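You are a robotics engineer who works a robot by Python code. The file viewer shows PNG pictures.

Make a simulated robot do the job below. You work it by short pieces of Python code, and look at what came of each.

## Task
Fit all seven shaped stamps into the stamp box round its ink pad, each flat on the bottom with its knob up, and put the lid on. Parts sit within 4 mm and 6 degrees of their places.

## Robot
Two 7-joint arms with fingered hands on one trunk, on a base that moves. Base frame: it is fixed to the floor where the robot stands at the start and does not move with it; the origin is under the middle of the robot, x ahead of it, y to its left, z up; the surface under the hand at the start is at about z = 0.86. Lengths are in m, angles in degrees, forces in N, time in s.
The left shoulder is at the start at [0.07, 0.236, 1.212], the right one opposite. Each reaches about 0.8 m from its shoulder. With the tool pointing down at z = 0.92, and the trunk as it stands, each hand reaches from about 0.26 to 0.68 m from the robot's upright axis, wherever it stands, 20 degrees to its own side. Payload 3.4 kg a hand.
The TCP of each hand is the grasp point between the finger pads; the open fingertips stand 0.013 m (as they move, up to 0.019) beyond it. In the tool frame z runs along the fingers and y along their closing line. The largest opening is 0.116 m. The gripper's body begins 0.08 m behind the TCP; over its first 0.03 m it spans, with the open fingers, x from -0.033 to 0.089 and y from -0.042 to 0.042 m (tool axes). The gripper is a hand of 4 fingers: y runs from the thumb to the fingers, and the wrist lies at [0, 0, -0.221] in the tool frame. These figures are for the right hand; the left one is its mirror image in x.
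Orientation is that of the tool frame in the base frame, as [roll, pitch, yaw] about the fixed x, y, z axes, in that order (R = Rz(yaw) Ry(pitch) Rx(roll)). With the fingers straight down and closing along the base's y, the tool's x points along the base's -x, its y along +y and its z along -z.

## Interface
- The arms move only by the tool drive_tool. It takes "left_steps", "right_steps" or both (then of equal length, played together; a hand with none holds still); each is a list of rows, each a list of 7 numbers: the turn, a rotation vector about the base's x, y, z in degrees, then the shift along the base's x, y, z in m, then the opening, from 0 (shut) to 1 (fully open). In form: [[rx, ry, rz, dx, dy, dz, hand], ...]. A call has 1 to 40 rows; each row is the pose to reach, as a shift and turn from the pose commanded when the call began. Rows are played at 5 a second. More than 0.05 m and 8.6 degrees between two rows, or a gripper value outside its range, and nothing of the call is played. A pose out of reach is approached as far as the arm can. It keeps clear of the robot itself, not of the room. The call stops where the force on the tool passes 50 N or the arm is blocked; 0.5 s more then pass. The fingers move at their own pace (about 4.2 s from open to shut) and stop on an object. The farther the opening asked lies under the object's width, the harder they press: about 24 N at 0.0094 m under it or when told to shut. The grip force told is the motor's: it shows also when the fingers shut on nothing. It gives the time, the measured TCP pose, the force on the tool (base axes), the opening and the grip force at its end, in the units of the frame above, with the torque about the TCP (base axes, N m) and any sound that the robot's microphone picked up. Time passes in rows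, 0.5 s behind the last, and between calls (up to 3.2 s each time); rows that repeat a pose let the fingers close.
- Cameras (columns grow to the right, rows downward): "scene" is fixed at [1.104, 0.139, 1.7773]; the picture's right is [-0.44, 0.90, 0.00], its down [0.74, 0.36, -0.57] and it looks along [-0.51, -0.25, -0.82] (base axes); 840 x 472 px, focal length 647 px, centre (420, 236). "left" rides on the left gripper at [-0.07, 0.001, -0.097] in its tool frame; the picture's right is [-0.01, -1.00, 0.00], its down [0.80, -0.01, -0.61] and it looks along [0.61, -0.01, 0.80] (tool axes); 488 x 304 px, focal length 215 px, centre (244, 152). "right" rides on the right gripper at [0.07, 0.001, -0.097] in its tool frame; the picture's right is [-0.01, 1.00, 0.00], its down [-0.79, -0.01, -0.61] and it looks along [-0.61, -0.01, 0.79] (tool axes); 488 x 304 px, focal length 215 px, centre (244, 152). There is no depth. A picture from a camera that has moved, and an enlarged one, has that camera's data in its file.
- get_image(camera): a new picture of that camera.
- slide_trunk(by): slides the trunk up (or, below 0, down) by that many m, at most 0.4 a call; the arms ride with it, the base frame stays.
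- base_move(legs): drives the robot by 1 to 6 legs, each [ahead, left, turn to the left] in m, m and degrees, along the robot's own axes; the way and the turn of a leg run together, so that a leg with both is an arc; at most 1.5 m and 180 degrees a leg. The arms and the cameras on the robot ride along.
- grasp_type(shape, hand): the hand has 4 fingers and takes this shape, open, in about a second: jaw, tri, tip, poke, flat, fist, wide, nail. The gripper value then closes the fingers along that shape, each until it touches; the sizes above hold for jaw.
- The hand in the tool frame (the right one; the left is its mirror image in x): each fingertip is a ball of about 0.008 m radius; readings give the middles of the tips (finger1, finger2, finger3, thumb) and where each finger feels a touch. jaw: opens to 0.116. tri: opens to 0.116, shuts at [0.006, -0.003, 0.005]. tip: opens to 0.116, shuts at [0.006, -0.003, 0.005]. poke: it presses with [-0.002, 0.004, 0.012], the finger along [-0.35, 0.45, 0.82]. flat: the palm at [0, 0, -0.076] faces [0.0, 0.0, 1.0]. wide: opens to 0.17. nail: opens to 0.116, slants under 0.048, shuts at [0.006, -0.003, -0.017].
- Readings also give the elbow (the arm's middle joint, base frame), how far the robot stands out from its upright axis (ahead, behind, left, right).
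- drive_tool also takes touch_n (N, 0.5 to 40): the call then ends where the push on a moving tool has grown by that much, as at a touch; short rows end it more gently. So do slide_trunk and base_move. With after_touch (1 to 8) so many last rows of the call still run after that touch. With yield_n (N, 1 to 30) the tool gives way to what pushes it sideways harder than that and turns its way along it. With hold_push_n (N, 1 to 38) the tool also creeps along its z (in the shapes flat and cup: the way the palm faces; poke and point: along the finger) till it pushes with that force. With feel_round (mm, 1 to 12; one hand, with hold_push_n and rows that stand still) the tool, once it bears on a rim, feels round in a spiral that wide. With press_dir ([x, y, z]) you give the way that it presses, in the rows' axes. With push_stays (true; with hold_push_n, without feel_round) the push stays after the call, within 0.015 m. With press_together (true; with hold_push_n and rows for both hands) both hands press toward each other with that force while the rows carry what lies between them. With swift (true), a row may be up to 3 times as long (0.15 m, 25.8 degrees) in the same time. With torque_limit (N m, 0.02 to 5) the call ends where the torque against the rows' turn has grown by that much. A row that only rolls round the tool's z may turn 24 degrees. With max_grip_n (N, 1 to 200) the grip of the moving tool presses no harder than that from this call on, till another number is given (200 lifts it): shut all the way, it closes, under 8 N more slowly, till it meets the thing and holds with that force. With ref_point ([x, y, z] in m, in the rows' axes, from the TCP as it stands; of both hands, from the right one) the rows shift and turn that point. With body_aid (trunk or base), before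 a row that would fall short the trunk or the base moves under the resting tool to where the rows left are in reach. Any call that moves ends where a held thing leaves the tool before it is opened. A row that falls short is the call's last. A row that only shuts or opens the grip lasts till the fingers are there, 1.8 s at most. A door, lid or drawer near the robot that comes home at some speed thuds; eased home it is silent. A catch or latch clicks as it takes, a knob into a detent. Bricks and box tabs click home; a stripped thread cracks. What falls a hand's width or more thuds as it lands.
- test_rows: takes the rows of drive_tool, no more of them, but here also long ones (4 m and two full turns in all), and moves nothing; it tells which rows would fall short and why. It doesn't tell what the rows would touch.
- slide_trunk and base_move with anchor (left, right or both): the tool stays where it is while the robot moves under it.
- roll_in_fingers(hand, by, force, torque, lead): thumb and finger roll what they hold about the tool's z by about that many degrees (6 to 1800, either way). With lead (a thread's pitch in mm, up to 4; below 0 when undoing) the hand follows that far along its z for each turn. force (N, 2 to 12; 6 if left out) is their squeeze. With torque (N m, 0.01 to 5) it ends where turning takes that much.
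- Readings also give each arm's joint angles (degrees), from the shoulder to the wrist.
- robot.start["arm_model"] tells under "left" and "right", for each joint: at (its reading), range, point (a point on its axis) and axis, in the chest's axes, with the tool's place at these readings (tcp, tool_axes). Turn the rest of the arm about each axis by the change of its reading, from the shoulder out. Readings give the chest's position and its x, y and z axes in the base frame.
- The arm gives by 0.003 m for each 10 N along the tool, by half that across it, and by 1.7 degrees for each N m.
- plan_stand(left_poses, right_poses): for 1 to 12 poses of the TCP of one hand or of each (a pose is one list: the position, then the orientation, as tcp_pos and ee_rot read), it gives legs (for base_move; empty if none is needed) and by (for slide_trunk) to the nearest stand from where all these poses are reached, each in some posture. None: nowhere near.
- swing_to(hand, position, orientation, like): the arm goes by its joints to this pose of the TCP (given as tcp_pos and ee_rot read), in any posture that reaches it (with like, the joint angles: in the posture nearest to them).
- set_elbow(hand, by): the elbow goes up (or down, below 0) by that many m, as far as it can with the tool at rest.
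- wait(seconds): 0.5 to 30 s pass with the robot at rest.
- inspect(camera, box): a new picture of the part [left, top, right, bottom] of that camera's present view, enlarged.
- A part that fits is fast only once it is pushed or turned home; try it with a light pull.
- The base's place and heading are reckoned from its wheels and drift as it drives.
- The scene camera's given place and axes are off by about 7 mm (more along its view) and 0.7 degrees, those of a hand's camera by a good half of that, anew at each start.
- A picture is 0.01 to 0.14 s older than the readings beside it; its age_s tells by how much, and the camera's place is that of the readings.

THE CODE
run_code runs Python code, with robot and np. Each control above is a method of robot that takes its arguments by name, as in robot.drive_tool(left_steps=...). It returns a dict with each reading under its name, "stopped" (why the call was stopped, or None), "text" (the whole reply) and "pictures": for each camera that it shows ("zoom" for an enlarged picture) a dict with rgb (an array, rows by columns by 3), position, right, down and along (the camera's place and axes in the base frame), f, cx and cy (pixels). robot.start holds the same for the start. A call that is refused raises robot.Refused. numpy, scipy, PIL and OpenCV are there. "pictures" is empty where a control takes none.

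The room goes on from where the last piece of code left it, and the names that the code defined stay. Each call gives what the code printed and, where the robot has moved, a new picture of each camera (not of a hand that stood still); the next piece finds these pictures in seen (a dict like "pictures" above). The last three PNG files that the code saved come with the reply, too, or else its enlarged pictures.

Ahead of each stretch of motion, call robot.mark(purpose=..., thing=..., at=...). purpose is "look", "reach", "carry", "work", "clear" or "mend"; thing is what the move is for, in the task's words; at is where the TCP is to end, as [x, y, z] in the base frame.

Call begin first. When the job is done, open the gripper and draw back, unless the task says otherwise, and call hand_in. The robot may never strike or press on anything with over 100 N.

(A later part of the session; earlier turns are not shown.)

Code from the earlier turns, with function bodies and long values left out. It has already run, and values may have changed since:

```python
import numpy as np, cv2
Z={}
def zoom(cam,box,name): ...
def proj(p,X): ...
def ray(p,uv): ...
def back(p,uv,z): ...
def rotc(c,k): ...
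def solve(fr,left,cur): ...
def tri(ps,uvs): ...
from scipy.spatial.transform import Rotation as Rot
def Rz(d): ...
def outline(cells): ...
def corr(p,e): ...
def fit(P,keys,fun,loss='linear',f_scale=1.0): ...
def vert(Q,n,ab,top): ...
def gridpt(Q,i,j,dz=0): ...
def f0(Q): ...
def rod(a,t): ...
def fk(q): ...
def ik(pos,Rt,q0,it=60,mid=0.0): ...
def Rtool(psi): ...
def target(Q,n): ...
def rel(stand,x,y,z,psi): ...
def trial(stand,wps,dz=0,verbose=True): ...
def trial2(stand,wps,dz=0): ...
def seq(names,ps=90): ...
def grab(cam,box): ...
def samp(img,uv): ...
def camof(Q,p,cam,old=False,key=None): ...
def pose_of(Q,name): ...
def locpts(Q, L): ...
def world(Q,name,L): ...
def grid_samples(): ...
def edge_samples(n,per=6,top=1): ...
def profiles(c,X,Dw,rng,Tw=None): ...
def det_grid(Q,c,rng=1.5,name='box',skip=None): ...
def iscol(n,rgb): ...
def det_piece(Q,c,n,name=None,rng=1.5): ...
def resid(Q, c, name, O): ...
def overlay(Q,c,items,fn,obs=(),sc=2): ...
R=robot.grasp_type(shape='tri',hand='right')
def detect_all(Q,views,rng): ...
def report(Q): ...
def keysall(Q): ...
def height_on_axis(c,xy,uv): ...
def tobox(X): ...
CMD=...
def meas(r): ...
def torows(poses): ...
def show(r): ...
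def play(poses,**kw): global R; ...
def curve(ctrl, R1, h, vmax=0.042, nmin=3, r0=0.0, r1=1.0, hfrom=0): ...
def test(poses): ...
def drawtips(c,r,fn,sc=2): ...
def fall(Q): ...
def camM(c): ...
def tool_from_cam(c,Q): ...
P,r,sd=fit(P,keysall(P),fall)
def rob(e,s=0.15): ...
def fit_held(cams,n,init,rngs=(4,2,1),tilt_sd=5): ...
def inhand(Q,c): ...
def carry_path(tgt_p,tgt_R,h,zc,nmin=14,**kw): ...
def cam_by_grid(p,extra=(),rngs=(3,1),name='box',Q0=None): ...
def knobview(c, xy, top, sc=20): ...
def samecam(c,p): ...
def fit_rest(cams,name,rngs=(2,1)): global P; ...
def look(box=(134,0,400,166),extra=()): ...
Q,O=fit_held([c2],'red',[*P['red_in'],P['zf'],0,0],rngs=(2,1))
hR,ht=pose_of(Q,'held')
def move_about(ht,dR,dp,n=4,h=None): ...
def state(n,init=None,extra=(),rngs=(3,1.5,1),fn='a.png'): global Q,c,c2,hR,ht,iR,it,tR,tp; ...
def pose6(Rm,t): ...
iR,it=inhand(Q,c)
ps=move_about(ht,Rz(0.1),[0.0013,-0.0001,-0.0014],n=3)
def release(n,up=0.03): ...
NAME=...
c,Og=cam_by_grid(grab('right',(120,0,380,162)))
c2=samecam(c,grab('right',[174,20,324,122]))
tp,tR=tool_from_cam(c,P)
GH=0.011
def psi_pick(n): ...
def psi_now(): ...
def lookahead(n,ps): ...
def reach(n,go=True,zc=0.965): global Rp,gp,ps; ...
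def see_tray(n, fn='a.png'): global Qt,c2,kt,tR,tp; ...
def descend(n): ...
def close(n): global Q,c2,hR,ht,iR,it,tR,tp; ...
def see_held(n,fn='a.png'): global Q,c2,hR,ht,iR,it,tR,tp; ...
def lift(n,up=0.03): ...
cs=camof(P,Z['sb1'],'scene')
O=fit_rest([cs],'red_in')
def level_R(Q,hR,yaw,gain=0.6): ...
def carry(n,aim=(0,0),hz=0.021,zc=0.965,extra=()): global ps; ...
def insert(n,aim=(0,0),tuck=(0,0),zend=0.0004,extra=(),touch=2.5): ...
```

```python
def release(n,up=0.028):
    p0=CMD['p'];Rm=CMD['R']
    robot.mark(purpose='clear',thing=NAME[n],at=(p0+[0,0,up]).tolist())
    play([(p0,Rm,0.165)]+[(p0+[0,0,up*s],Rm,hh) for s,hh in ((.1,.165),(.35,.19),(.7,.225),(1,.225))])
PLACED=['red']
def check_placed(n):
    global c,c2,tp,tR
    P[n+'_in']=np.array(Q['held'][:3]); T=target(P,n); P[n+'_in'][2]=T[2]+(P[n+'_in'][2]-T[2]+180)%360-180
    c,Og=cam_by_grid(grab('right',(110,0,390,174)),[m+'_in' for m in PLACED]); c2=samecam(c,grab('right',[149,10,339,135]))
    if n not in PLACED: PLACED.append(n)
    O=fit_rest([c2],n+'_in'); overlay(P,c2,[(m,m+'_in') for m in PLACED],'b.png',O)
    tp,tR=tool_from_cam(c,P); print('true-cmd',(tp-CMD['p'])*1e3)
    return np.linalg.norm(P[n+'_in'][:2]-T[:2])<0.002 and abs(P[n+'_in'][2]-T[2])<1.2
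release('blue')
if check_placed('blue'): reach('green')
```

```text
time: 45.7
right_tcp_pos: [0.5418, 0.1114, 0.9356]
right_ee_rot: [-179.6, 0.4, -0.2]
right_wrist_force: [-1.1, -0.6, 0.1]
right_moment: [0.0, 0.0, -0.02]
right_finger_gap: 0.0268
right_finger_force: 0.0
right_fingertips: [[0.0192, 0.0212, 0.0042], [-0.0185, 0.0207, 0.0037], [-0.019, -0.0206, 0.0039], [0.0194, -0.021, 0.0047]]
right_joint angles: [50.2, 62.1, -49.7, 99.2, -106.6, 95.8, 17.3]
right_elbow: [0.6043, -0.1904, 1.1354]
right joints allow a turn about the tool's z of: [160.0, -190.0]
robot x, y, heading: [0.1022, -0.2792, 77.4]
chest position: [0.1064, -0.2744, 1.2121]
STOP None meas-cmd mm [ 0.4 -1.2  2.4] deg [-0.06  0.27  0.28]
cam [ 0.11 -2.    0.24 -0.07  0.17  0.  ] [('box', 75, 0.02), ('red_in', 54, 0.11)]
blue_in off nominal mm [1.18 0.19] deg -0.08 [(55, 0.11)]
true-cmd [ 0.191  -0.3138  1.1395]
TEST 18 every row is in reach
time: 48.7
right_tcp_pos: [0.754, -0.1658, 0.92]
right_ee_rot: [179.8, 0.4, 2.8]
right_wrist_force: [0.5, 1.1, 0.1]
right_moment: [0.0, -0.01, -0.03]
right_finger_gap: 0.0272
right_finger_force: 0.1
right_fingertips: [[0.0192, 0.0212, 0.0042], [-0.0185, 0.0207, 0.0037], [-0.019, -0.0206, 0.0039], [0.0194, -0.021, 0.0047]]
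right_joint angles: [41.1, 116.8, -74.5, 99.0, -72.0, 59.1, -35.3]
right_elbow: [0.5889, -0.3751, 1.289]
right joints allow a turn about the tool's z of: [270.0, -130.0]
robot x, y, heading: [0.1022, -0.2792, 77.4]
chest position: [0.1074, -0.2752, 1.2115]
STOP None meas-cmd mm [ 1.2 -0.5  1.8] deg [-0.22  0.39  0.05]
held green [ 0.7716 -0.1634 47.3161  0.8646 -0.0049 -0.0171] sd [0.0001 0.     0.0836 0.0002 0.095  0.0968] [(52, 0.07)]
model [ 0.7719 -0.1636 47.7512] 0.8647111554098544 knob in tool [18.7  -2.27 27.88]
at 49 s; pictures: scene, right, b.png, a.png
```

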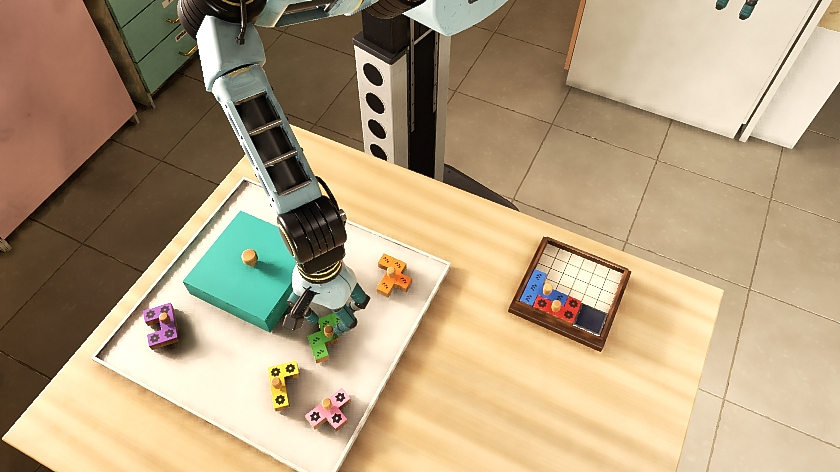

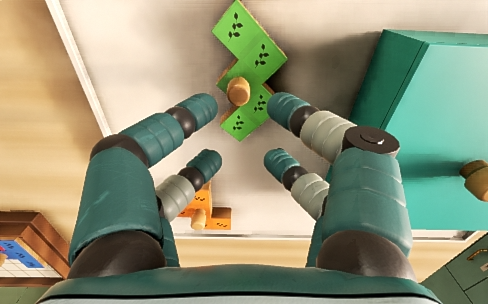

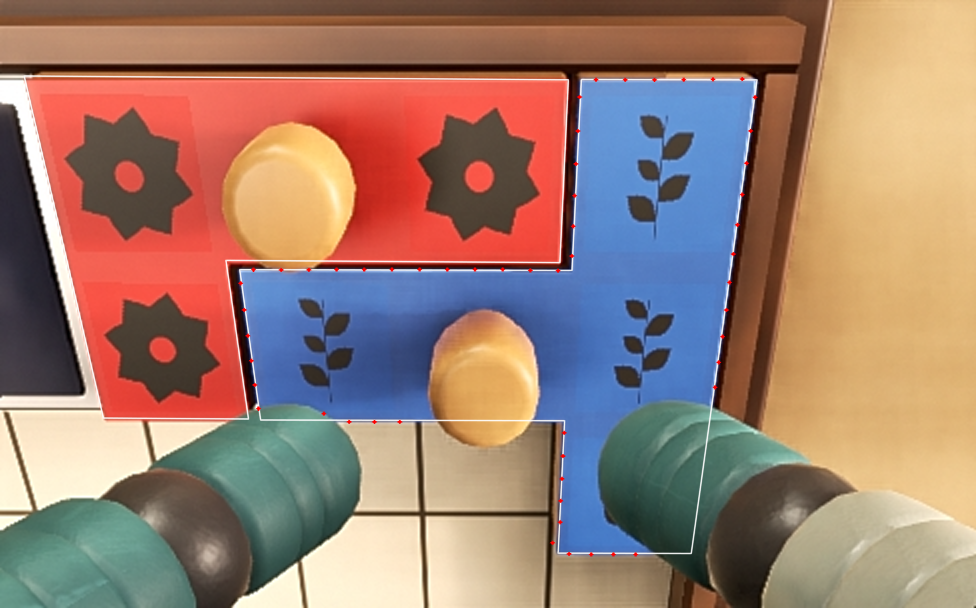

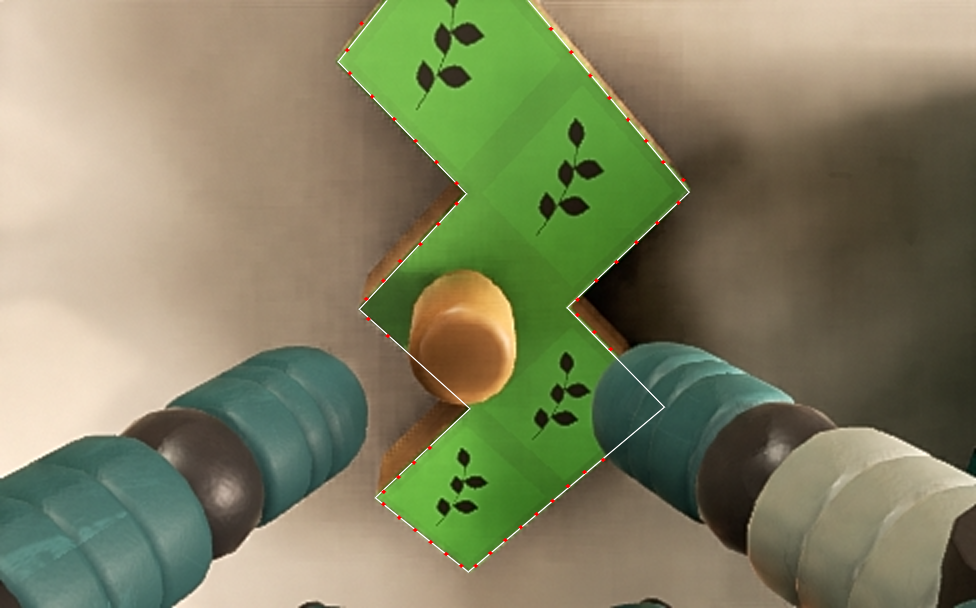

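```python
GC=np.array([0.0192,-0.0002,0.0066])
_grab=grab
def grab(cam,box):
    if cam=='right' and list(box)==[149,18,339,150]: box=HB
    return _grab(cam,box)
HB=[139,4,349,160]
descend('green')
if np.linalg.norm(kt-GC)<0.0025:
    close('green')
    k=(ht+hR@[0,0,P['h']+GH]-tp)@tR
    if abs(k[0]-0.0192)<0.002 and R['right_finger_force']>2: lift('green')
```

```text
time: 50.2
right_tcp_pos: [0.7531, -0.1637, 0.8981]
right_ee_rot: [179.8, 0.4, 2.8]
right_wrist_force: [0.5, 0.0, 0.7]
right_moment: [0.01, 0.0, -0.01]
right_finger_gap: 0.0221
right_finger_force: 0.1
right_fingertips: [[0.0193, 0.0184, 0.0051], [-0.0189, 0.0192, 0.0036], [-0.0188, -0.0189, 0.0041], [0.0189, -0.0193, 0.0044]]
right_joint angles: [40.0, 114.4, -76.2, 98.0, -72.9, 56.2, -34.6]
right_elbow: [0.5924, -0.3676, 1.2849]
right joints allow a turn about the tool's z of: [280.0, -140.0]
robot x, y, heading: [0.1022, -0.2792, 77.4]
chest position: [0.1074, -0.2751, 1.2115]
STOP None meas-cmd mm [ 1.  -0.3  1.2] deg [-0.22  0.39  0.05]
held green [ 0.7713 -0.1602 47.5373  0.8638 -0.0145  0.0088] sd [0.0001 0.     0.0803 0.0001 0.093  0.0961] [(50, 0.06)]
model [ 0.7719 -0.1636 47.7512] 0.8647111554098544 knob in tool [20.33 -0.62  6.4 ]
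time: 51.4
right_tcp_pos: [0.7537, -0.1637, 0.8967]
right_ee_rot: [179.8, 0.4, 2.8]
right_wrist_force: [-0.3, 0.8, 0.4]
right_mean force: [-0.32, -0.03, 0.27]
right_moment: [-0.03, 0.01, -0.02]
right_finger_gap: 0.0081
right_finger_force: 0.1
right_fingertips: [[0.0186, 0.0153, 0.0044], [-0.019, 0.0062, 0.0044], [-0.0193, -0.0096, 0.0033], [0.0196, -0.0139, 0.0039]]
right_touch: [[0.0193, 0.0072, 0.0048], -, -, [0.0192, -0.006, 0.0044]]
right_joint angles: [40.0, 114.3, -76.1, 97.9, -72.9, 56.2, -34.5]
right_elbow: [0.5948, -0.3677, 1.2859]
right joints allow a turn about the tool's z of: [270.0, -140.0]
robot x, y, heading: [0.1022, -0.2792, 77.4]
chest position: [0.1076, -0.2751, 1.2115]
STOP None meas-cmd mm [ 0.5 -0.8 -0.4] deg [-0.22  0.39  0.05]
held green [ 0.7717 -0.1609 46.9612  0.8643 -0.6531  0.6672] sd [0.0001 0.0001 0.116  0.0002 0.348  0.4256] [(41, 0.07)]
knob in tool [20.13  0.17  5.61]
at 51 s; pictures: scene, right, a.png
```

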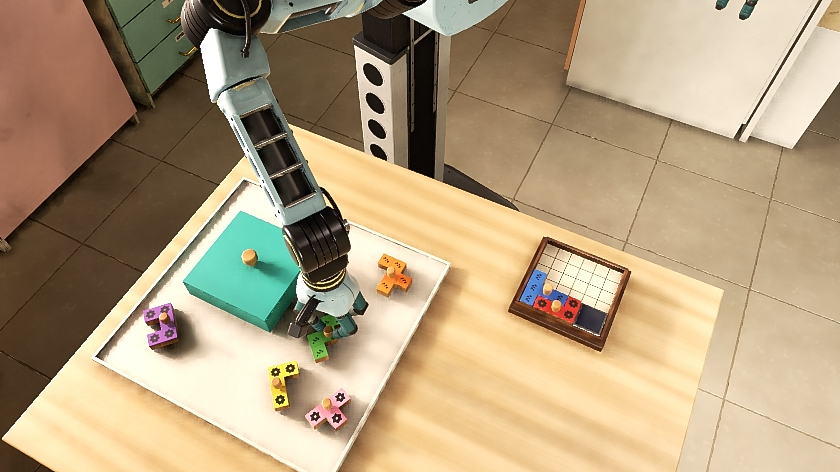

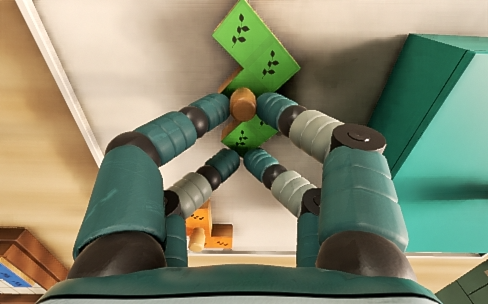

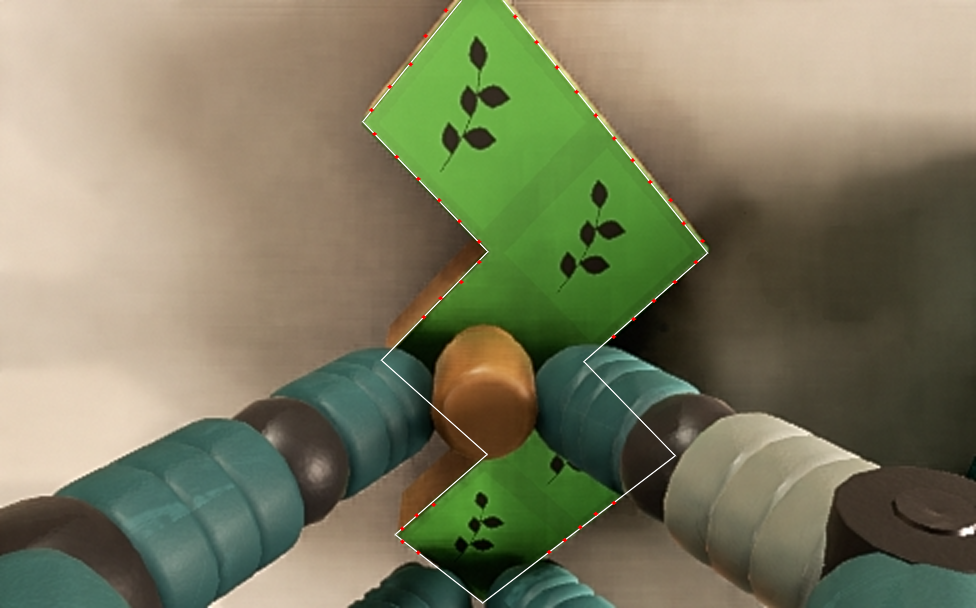

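```python
def lift(n,up=0.03):
    T=target(P,n); R1=Rz(T[2])@iR.T
    robot.mark(purpose='carry',thing=NAME[n],at=(np.r_[T[:2],P['zf']]-R1@it).tolist())
    pre=(0,0) if R['right_finger_force']<2 else ()
    p0=CMD['p']; play([(p0+[0,0,up*s],CMD['R'],0.0) for s in pre+(.1,.35,.7,1)]); see_held(n)
lift('green')
Z['sb2']=grab('scene',[505,262,637,354]); cs=camof(P,Z['sb2'],'scene'); Og=det_grid(P,cs,1.5); print(np.median(np.abs(resid(P,cs,'box',Og))))
```

```text
time: 53.2
right_tcp_pos: [0.7507, -0.1637, 0.9287]
right_ee_rot: [179.8, 0.4, 2.8]
right_wrist_force: [1.3, 0.3, -0.2]
right_moment: [0.01, 0.05, 0.01]
right_finger_gap: 0.007
right_finger_force: 5.1
right_fingertips: [[0.0191, 0.0131, 0.0038], [-0.0187, 0.0057, 0.0049], [-0.0196, -0.0072, 0.0045], [0.0189, -0.0136, 0.0037]]
right_touch: [[0.0192, 0.0069, 0.0049], -, -, [0.0202, -0.0079, 0.0044]]
right_joint angles: [40.7, 117.5, -72.9, 99.5, -71.6, 60.2, -35.0]
right_elbow: [0.5868, -0.3744, 1.2982]
right joints allow a turn about the tool's z of: [270.0, -140.0]
robot x, y, heading: [0.1022, -0.2792, 77.4]
chest position: [0.1074, -0.2751, 1.2115]
STOP None meas-cmd mm [-2.5 -0.8  1.6] deg [-0.22  0.39  0.05]
held green [ 0.7719 -0.1608 46.9625  0.8961 -1.1181  0.5477] sd [0.0001 0.0001 0.107  0.0002 0.2932 0.4088] [(42, 0.04)]
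knob in tool [20.51 -0.13  4.53] true-cmd [-2.   1.7  0.6]
0.016016696852803127
at 53 s; pictures: scene, right, a.png
```

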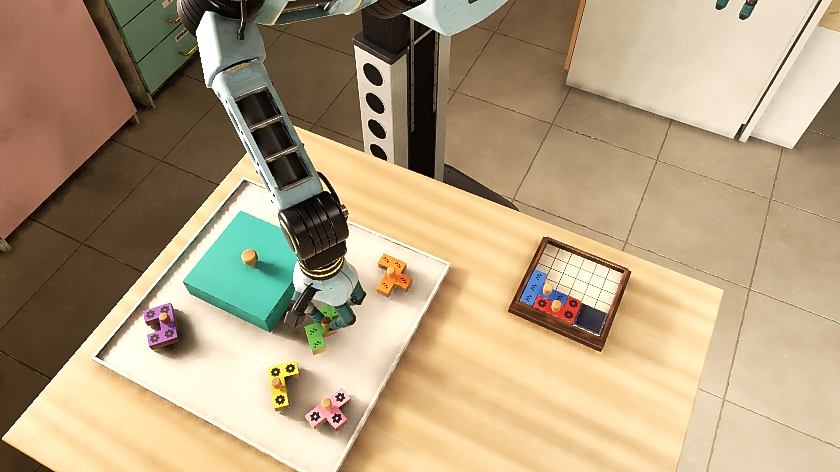

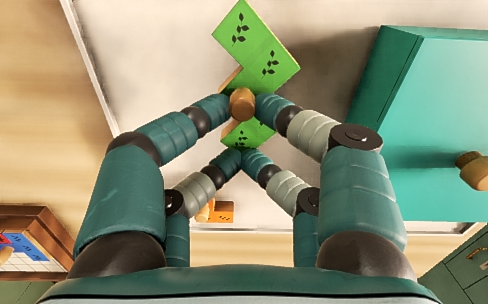

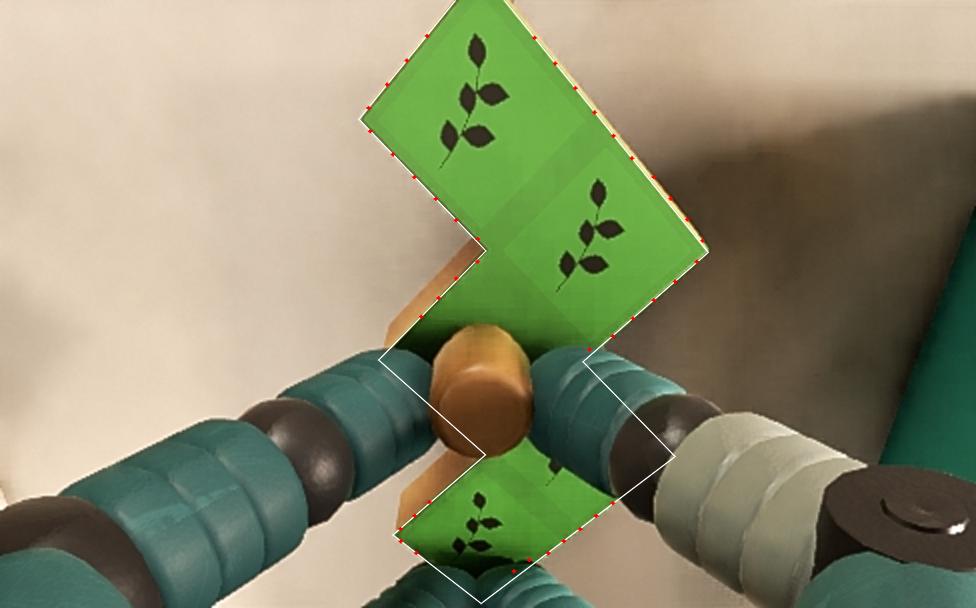

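```python
EX=lambda:[m+'_in' for m in PLACED]
carry('green',aim=(0.2,0.9),extra=EX())
```

```text
TEST 14 every row is in reach
time: 56.5
right_tcp_pos: [0.4987, 0.0995, 0.9292]
right_ee_rot: [-179.5, 0.7, 45.0]
right_wrist_force: [0.7, 0.8, -1.1]
right_moment: [0.01, 0.03, 0.01]
right_finger_gap: 0.0073
right_finger_force: 5.0
right_fingertips: [[0.0191, 0.0131, 0.0038], [-0.0187, 0.0057, 0.0049], [-0.0196, -0.0072, 0.0045], [0.0194, -0.0111, 0.0042]]
right_touch: [[0.0194, 0.007, 0.0034], -, -, [0.02, -0.0065, 0.004]]
right_joint angles: [47.6, 61.1, -49.5, 106.3, -107.2, 96.7, -20.5]
right_elbow: [0.6012, -0.1892, 1.1223]
right joints allow a turn about the tool's z of: [200.0, -150.0]
robot x, y, heading: [0.1022, -0.2792, 77.4]
chest position: [0.1078, -0.2739, 1.2113]
STOP None meas-cmd mm [-2.9  0.9  2.1] deg [-0.48  0.18 -0.01]
cam [ 2.67 -1.05  0.27 -0.07  0.13  0.03] [('box', 59, 0.01), ('red_in', 8, 0.19), ('blue_in', 41, 0.06)]
true-cmd [-1.61  0.53  1.73] [-0.51 -0.03 -0.1 ]
held green [ 0.5145  0.1141 89.2333  0.8977  0.958  -1.4451] sd [0.0001 0.0001 0.1032 0.0002 0.2938 0.3823] [(41, 0.05)]
knob in tool [20.69  0.48  4.01] | off nominal [-0.99  1.97 23.13] yaw 0.02 tilt [1.46 0.94]
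at 57 s; pictures: scene, right, a.png
```

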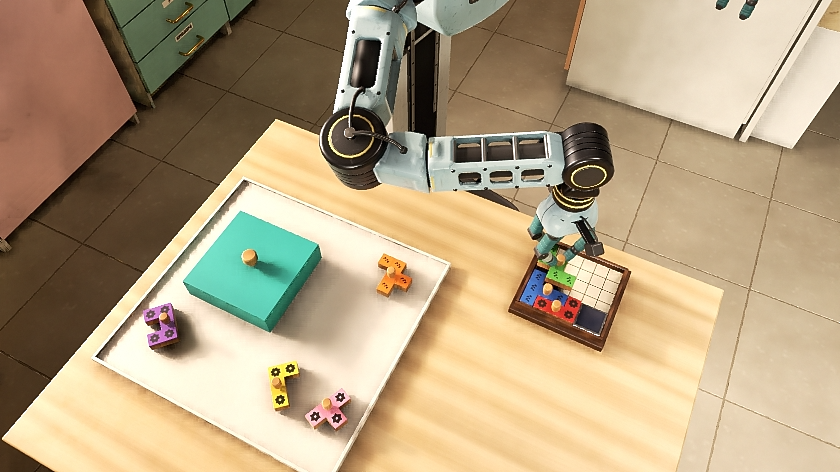

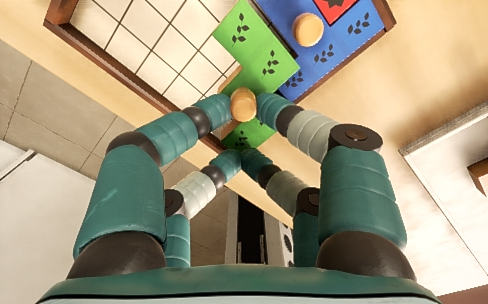

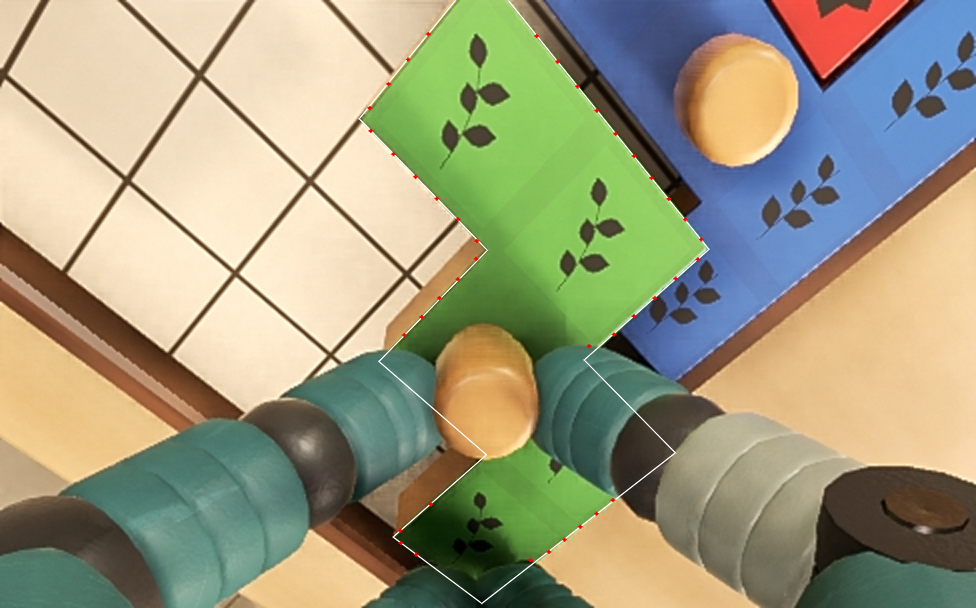

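```python
def insert(n,aim=(0,0),tuck=(0,0),zend=0.0006,extra=(),touch=2.5,gain=0.75):
    T=target(P,n); d0=np.r_[T[:2]+np.array(aim)*1e-3-ht[:2],0]; d1=np.r_[(np.array(tuck)-aim)*1e-3,0]; z0=ht[2]-P['zf']
    rv=Rot.from_matrix(level_R(Q,hR,T[2],gain)).as_rotvec(); ps=[]
    for z,e,t in [(z0-0.0012,.7,0),(min(z0-0.003,0.018),1,0),(0.0138,1,0),(0.0095,1,0),(0.0055,1,.2),(0.0024,1,.8),(zend,1,1)]:
        Ri=Rot.from_rotvec(rv*e).as_matrix(); ps.append((ht+Ri@(CMD['p']-ht)+e*d0+t*d1+[0,0,z-z0],Ri@CMD['R'],0.0))
    play(ps,touch_n=touch); state(n,extra=extra)
    if R['stopped']: CMD['p']=np.r_[CMD['p'][:2],tp[2]]
insert('green',aim=(0.2,1.0),tuck=(1.0,0.0),extra=EX())
```

```text
time: 58.3
right_tcp_pos: [0.5031, 0.0965, 0.907]
right_ee_rot: [179.5, 1.0, 45.0]
right_wrist_force: [0.7, 0.8, 1.0]
right_moment: [0.01, -0.04, 0.05]
right_finger_gap: 0.0073
right_finger_force: 5.1
right_fingertips: [[0.0191, 0.0131, 0.0038], [-0.0187, 0.0057, 0.0049], [-0.0196, -0.0072, 0.0045], [0.0194, -0.0111, 0.0042]]
right_touch: [[0.0194, 0.0079, 0.0037], -, -, [0.0198, -0.0064, 0.0034]]
right_joint angles: [46.1, 60.5, -51.0, 104.7, -109.0, 94.9, -21.3]
right_elbow: [0.5997, -0.1901, 1.1175]
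right joints allow a turn about the tool's z of: [200.0, -150.0]
robot x, y, heading: [0.1022, -0.2791, 77.4]
chest position: [0.1077, -0.2738, 1.2113]
STOP None meas-cmd mm [-0.1 -0.7  2.3] deg [-0.31  0.39  0.02]
cam [ 2.43 -0.9  -0.33 -0.11  0.05 -0.13] [('box', 47, 0.02), ('red_in', 8, 0.2), ('blue_in', 36, 0.17)]
true-cmd [-0.68 -0.22  2.73] [-0.33  0.36 -0.12]
held green [ 0.5174  0.1118 89.266   0.8759 -0.1234 -0.6565] sd [0.0001 0.0001 0.1106 0.0002 0.3067 0.3654] [(43, 0.06)]
knob in tool [20.8   0.15  4.19] | off nominal [ 1.94 -0.31  1.4 ] yaw 0.05 tilt [ 0.65 -0.13]
at 58 s; pictures: scene, right, a.png
```

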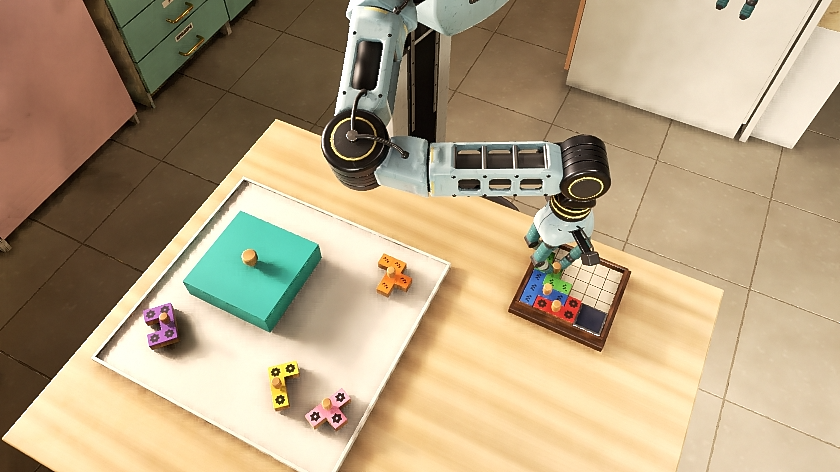

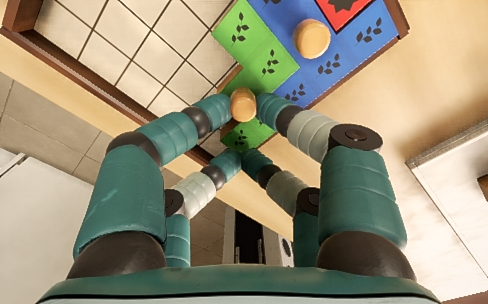

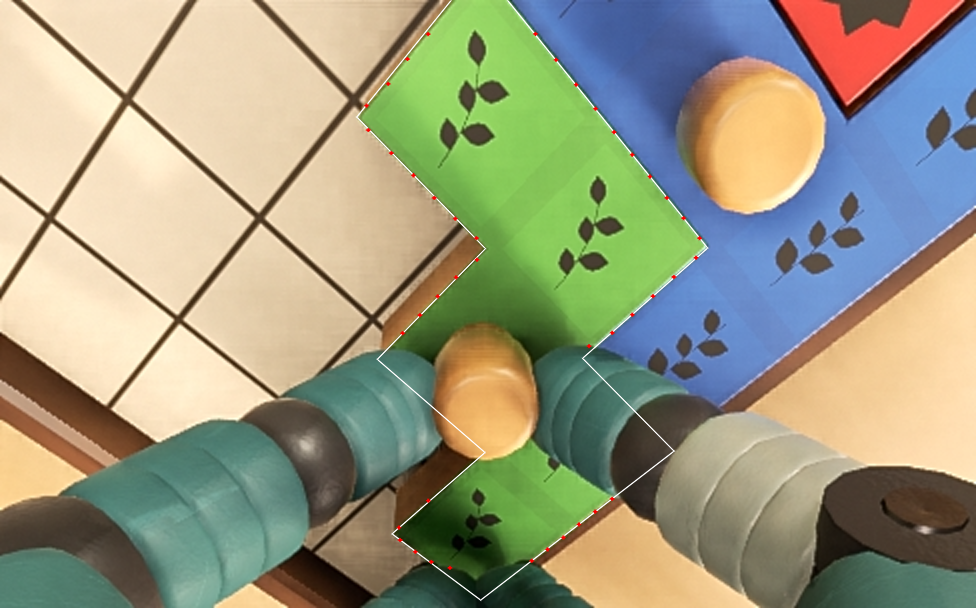

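```python
def release(n,up=0.028):
    dz=float(np.clip(ht[2]-P['zf']-0.0003,0,0.003)); p0=CMD['p']-[0,0,dz];Rm=CMD['R']
    robot.mark(purpose='clear',thing=NAME[n],at=(p0+[0,0,up]).tolist())
    play(([(p0,Rm,0.0)] if dz>0.0005 else [])+[(p0,Rm,0.165)]+[(p0+[0,0,up*s],Rm,hh) for s,hh in ((.08,.165),(.35,.19),(.7,.225),(1,.225))])
release('green')
check_placed('green')
```

```text
time: 60.9
right_tcp_pos: [0.504, 0.0967, 0.9333]
right_ee_rot: [179.4, 1.0, 45.0]
right_wrist_force: [0.1, 0.3, -1.0]
right_moment: [0.0, 0.05, 0.04]
right_finger_gap: 0.0252
right_finger_force: 0.0
right_fingertips: [[0.0195, 0.0211, 0.0048], [-0.0197, 0.021, 0.0051], [-0.0191, -0.0212, 0.0049], [0.0192, -0.0204, 0.0053]]
right_joint angles: [48.3, 61.2, -49.6, 106.1, -106.9, 98.2, -20.7]
right_elbow: [0.6024, -0.189, 1.128]
right joints allow a turn about the tool's z of: [200.0, -150.0]
robot x, y, heading: [0.1022, -0.2792, 77.4]
chest position: [0.1079, -0.2741, 1.2113]
STOP None meas-cmd mm [ 0.8 -0.5  1.7] deg [-0.38  0.32  0.02]
cam [ 2.28  0.43 -0.75 -0.16  0.02 -0.03] [('box', 50, 0.02), ('red_in', 7, 0.07), ('blue_in', 45, 0.19)]
green_in off nominal mm [ 1.86 -0.63] deg 0.11 [(48, 0.06)]
true-cmd [ 0.0119 -1.321   0.3394]
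at 61 s; pictures: scene, right, b.png
```

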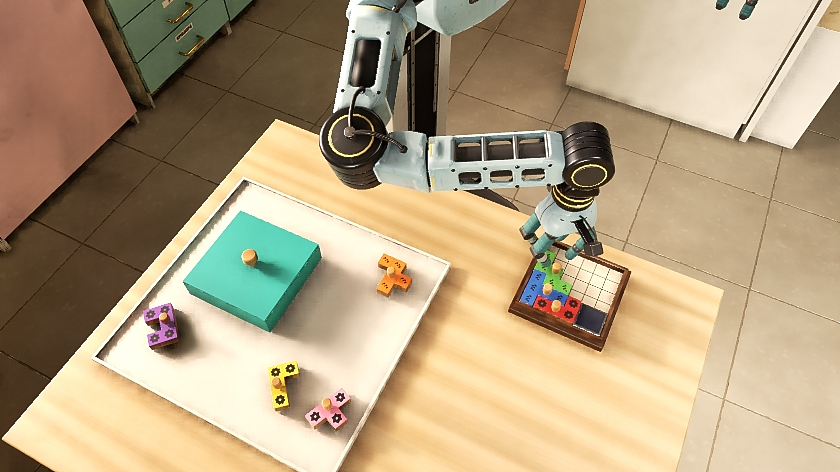

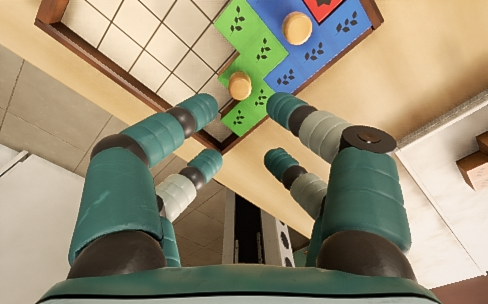

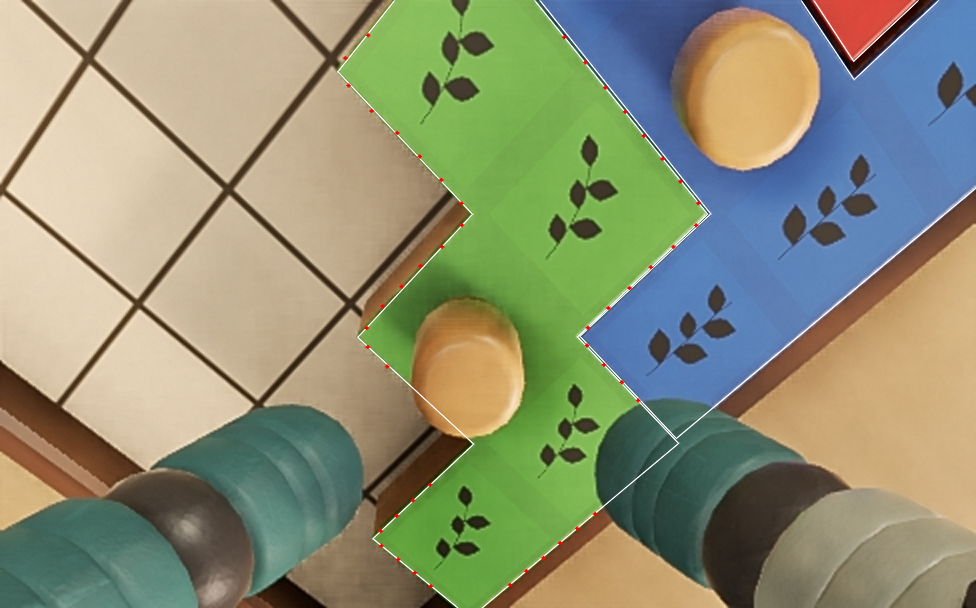

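```python
HB=[149,18,339,151]
reach('pink')
Z['sb3']=grab('scene',[505,240,637,345]); cs=camof(P,Z['sb3'],'scene'); Og=det_grid(P,cs,1.5); print(np.median(np.abs(resid(P,cs,'box',Og))))
overlay(P,cs,[(m,m+'_in') for m in PLACED],'b.png',sc=1)
```

```text
TEST 22 every row is in reach
time: 64.6
right_tcp_pos: [0.8536, -0.1015, 0.9207]
right_ee_rot: [179.6, 0.4, -24.2]
right_wrist_force: [-0.3, 0.3, -0.9]
right_moment: [0.02, -0.02, 0.0]
right_finger_gap: 0.0252
right_finger_force: 0.0
right_fingertips: [[0.0195, 0.0211, 0.0048], [-0.0197, 0.021, 0.0051], [-0.0191, -0.0212, 0.0049], [0.0192, -0.0204, 0.0053]]
right_joint angles: [33.1, 90.0, -47.5, 58.8, -82.0, 78.1, -20.7]
right_elbow: [0.6211, -0.2944, 1.2048]
right joints allow a turn about the tool's z of: [190.0, -150.0]
robot x, y, heading: [0.1022, -0.2792, 77.4]
chest position: [0.1089, -0.2757, 1.2125]
STOP None meas-cmd mm [-0.9 -1.9  0.4] deg [-0.2   0.53 -0.01]
held pink [ 0.8725 -0.1066 65.8294  0.8651  0.0185  0.0256] sd [0.0001 0.0001 0.1017 0.0002 0.096  0.0982] [(52, 0.09)]
model [ 0.8721 -0.1073 65.8092] 0.8647111554098544 knob in tool [20.41 -2.2  28.92]
0.016847169355728542
at 65 s; pictures: scene, right, a.png, b.png
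```

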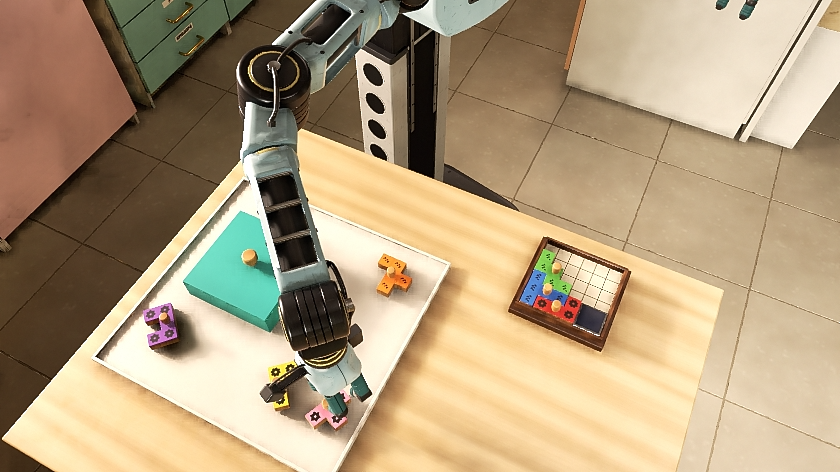

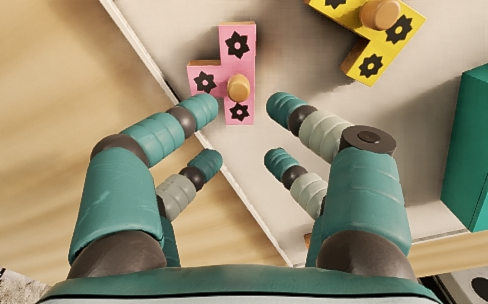

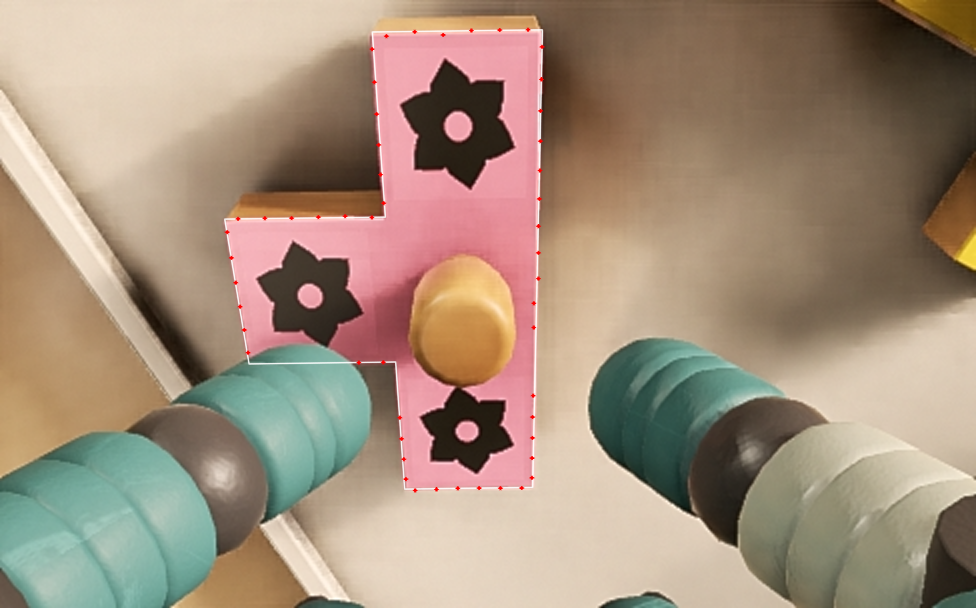

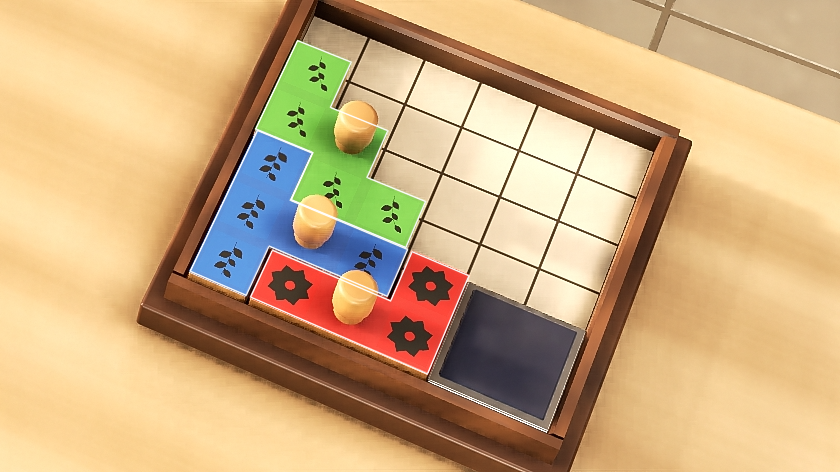

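```python
def close(n,force=4):
    global Q,iR,it,c2,tp,tR,hR,ht
    d=tR@(kt-GC); p1=CMD['p']+(d if np.linalg.norm(d)>0.001 else 0)
    play([(p1,CMD['R'],0.0)]*4,max_grip_n=force)
    c2=camof(P,grab('right',[149,18,339,150]),'right'); tp,tR=tool_from_cam(c2,P)
    Q,O=fit_held([c2],n,Qt['held'],rngs=(3,1.5,1)); hR,ht=pose_of(Q,'held'); iR,it=inhand(Q,c2)
    print('knob in tool',np.round((ht+hR@[0,0,P['h']+GH]-tp)@tR*1e3,2)); overlay(Q,c2,[(n,'held')],'a.png',O)
def pick(n):
    descend(n)
    if np.linalg.norm(kt-GC)<0.0025:
        close(n)
        k=(ht+hR@[0,0,P['h']+GH]-tp)@tR
        if abs(k[0]-0.0192)<0.002 and 'right_touch' in R: lift(n)
pick('pink')
```

```text
time: 66.0
right_tcp_pos: [0.8573, -0.0997, 0.8984]
right_ee_rot: [179.6, 0.4, -24.1]
right_wrist_force: [-0.4, -0.4, 0.0]
right_moment: [-0.03, -0.01, -0.01]
right_finger_gap: 0.0214
right_finger_force: 0.1
right_fingertips: [[0.0187, 0.0192, 0.0041], [-0.0194, 0.018, 0.0052], [-0.0178, -0.0187, 0.0041], [0.019, -0.0187, 0.005]]
right_joint angles: [32.6, 86.7, -47.6, 55.2, -83.3, 76.6, -22.0]
right_elbow: [0.6229, -0.2839, 1.19]
right joints allow a turn about the tool's z of: [190.0, -150.0]
robot x, y, heading: [0.1022, -0.2792, 77.4]
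chest position: [0.109, -0.2757, 1.2125]
STOP None meas-cmd mm [ 1.  -1.3  0.4] deg [-0.2   0.53  0.09]
held pink [ 0.8725 -0.1069 65.7018  0.865   0.0212  0.0235] sd [0.0001 0.0001 0.0911 0.0002 0.0959 0.0983] [(46, 0.07)]
model [ 0.8721 -0.1073 65.8092] 0.8647111554098544 knob in tool [18.05  0.9   6.6 ]
time: 67.5
right_tcp_pos: [0.8557, -0.0998, 0.8989]
right_ee_rot: [179.6, 0.4, -24.1]
right_wrist_force: [1.6, 0.3, -0.1]
right_mean force: [0.01, 0.11, 0.26]
right_moment: [0.02, 0.02, 0.0]
right_finger_gap: 0.0072
right_finger_force: 4.3
right_fingertips: [[0.02, 0.0132, 0.0051], [-0.0187, 0.0054, 0.004], [-0.0192, -0.0078, 0.0047], [0.0196, -0.0128, 0.0045]]
right_touch: [[0.0181, 0.0059, 0.0054], -, -, [0.0175, -0.0076, 0.0042]]
right_joint angles: [32.1, 87.4, -48.0, 56.2, -82.5, 76.0, -21.6]
right_elbow: [0.6241, -0.2876, 1.1938]
right joints allow a turn about the tool's z of: [190.0, -150.0]
robot x, y, heading: [0.1022, -0.2792, 77.4]
chest position: [0.109, -0.2757, 1.2125]
STOP None meas-cmd mm [ 0.9 -0.9  0.9] deg [-0.2   0.53  0.09]
held pink [ 0.8709 -0.106  65.9678  0.8661 -0.186   1.6575] sd [0.0001 0.0002 0.0989 0.0003 0.3883 0.6081] [(44, 0.06)]
knob in tool [18.58 -0.6   5.46]
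time: 68.9
right_tcp_pos: [0.8557, -0.1, 0.9293]
right_ee_rot: [179.6, 0.4, -24.1]
right_wrist_force: [-0.3, -0.5, -0.4]
right_moment: [-0.01, -0.02, 0.02]
right_finger_gap: 0.0072
right_finger_force: 3.8
right_fingertips: [[0.02, 0.0132, 0.0051], [-0.0187, 0.0054, 0.004], [-0.0192, -0.0078, 0.0047], [0.0196, -0.0128, 0.0045]]
right_touch: [[0.018, 0.007, 0.0053], -, -, [0.0179, -0.007, 0.0041]]
right_joint angles: [33.7, 90.1, -46.4, 58.5, -82.9, 79.6, -20.7]
right_elbow: [0.6235, -0.2944, 1.2082]
right joints allow a turn about the tool's z of: [190.0, -150.0]
robot x, y, heading: [0.1022, -0.2792, 77.4]
chest position: [0.1091, -0.2756, 1.2125]
STOP None meas-cmd mm [ 0.9 -1.1  1.3] deg [-0.2   0.53  0.09]
held pink [ 0.8716 -0.1069 66.2214  0.8967 -0.0659  0.486 ] sd [0.0002 0.0002 0.0966 0.0003 0.4326 0.587 ] [(44, 0.06)]
knob in tool [18.56 -0.61  5.39] true-cmd [-0.3 -0.7  1.2]
at 69 s; pictures: scene, right, a.png
```

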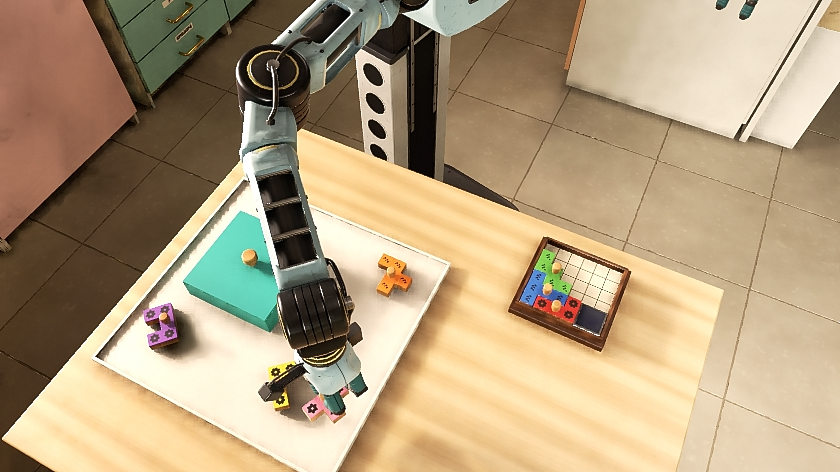

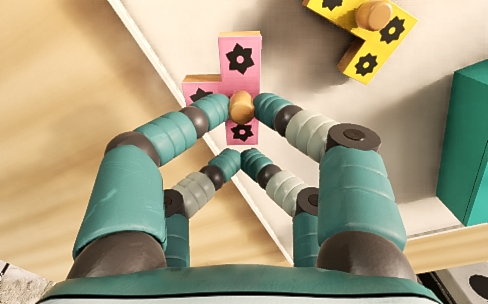

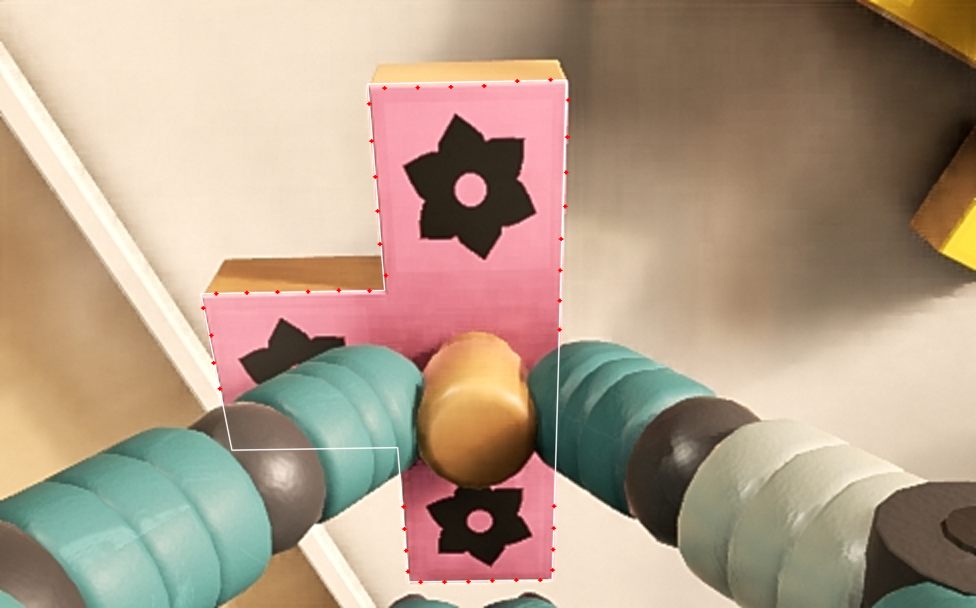

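```python
def cam_multi(extra=(),rngs=(3,1),boxes=((110,0,390,174),(110,110,390,284))):
    pics=[grab('right',b) for b in boxes]; p=pics[0]
    Q=dict(P); Q['n_t']=np.zeros(6)
    for rng in rngs:
        c=camof(Q,p,'right',False,'t'); O=[]
        for pp in pics:
            cc=samecam(c,pp); O+=[(pp,'box',det_grid(Q,cc,rng))]+[(pp,e,det_piece(Q,cc,e.split('_')[0],e,rng)) for e in extra]
        def fun(q):
            c=camof(q,p,'right',False,'t')
            return np.concatenate([(1 if nm=='box' else .5)*rob(resid(q,samecam(c,pp),nm,o),(0.06 if nm=='box' else 0.15)*rng) for pp,nm,o in O]+[q['n_t']/[1.2,1.2,1.0,.12,.12,.12]])
        Q,r,sd=fit(Q,['n_t'],fun)
    c=camof(Q,p,'right',False,'t'); print('cam',np.round(Q['n_t'],2),[(nm,len(o),round(float(np.median(np.abs(resid(Q,samecam(c,pp),nm,o)))),2)) for pp,nm,o in O if len(o)])
    return c
def state(n,init=None,extra=(),rngs=(3,1.5,1),fn='a.png'):
    global c,c2,tp,tR,Q,hR,ht,iR,it
    c=cam_multi(extra); c2=samecam(c,grab('right',HB)); tp,tR=tool_from_cam(c,P)
    print('true-cmd',np.round((tp-CMD['p'])*1e3,2),np.round(Rot.from_matrix(tR@CMD['R'].T).as_rotvec(degrees=True),2))
    if init is None: init=pose6(tR@iR,tp+tR@it)
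    Q,O=fit_held([c2],n,init,rngs=rngs); hR,ht=pose_of(Q,'held'); iR,it=inhand(Q,c); T=target(P,n)
    print('knob in tool',np.round((ht+hR@[0,0,P['h']+GH]-tp)@tR*1e3,2),'| off nominal',np.round(tobox(ht)[0]-tobox(np.r_[T[:2],P['zf']])[0],2),'yaw',round((Q['held'][2]-T[2]+180)%360-180,2),'tilt',np.round(Rot.from_matrix(hR@Rz(-Q['held'][2])).as_rotvec(degrees=True)[:2],2))
    overlay(Q,c2,[(n,'held')],fn,O)
carry('pink',aim=(0.9,0.9),extra=EX())
```

```text
TEST 18 every row is in reach
time: 73.5
right_tcp_pos: [0.4732, 0.1337, 0.9292]
right_ee_rot: [-179.8, 0.4, -91.2]
right_wrist_force: [0.5, 0.0, -0.5]
right_moment: [0.04, 0.01, 0.02]
right_finger_gap: 0.0072
right_finger_force: 4.4
right_fingertips: [[0.02, 0.0132, 0.0051], [-0.0187, 0.0054, 0.004], [-0.0192, -0.0078, 0.0047], [0.0196, -0.0128, 0.0045]]
right_touch: [[0.0181, 0.0058, 0.006], -, -, [0.0182, -0.0069, 0.0044]]
right_joint angles: [50.3, 51.6, -50.1, 101.2, -112.5, 100.2, 117.5]
right_elbow: [0.5815, -0.1533, 1.1071]
right joints allow a turn about the tool's z of: [60.0, -290.0]
robot x, y, heading: [0.1022, -0.2792, 77.4]
chest position: [0.1074, -0.2728, 1.2119]
STOP None meas-cmd mm [0.6 1.1 1.3] deg [ 0.36  0.08 -0.  ]
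cam [-0.19 -0.66  0.91  0.05  0.03 -0.02] [('box', 20, 0.02), ('red_in', 3, 0.08), ('blue_in', 33, 0.21), ('green_in', 47, 0.08), ('box', 19, 0.02), ('red_in', 3, 0.31), ('blue_in', 9, 0.04), ('green_in', 4, 0.08)]
true-cmd [0.34 0.13 1.  ] [ 0.22  0.15 -0.09]
held pink [ 0.4731  0.1139 -0.5479  0.897  -1.4952 -0.1576] sd [0.0001 0.0002 0.0853 0.0003 0.3218 0.512 ] [(42, 0.02)]
knob in tool [18.14 -0.49  4.83] | off nominal [ 1.61  1.22 22.5 ] yaw 0.23 tilt [-1.5  -0.14]
at 74 s; pictures: scene, right, a.png
```

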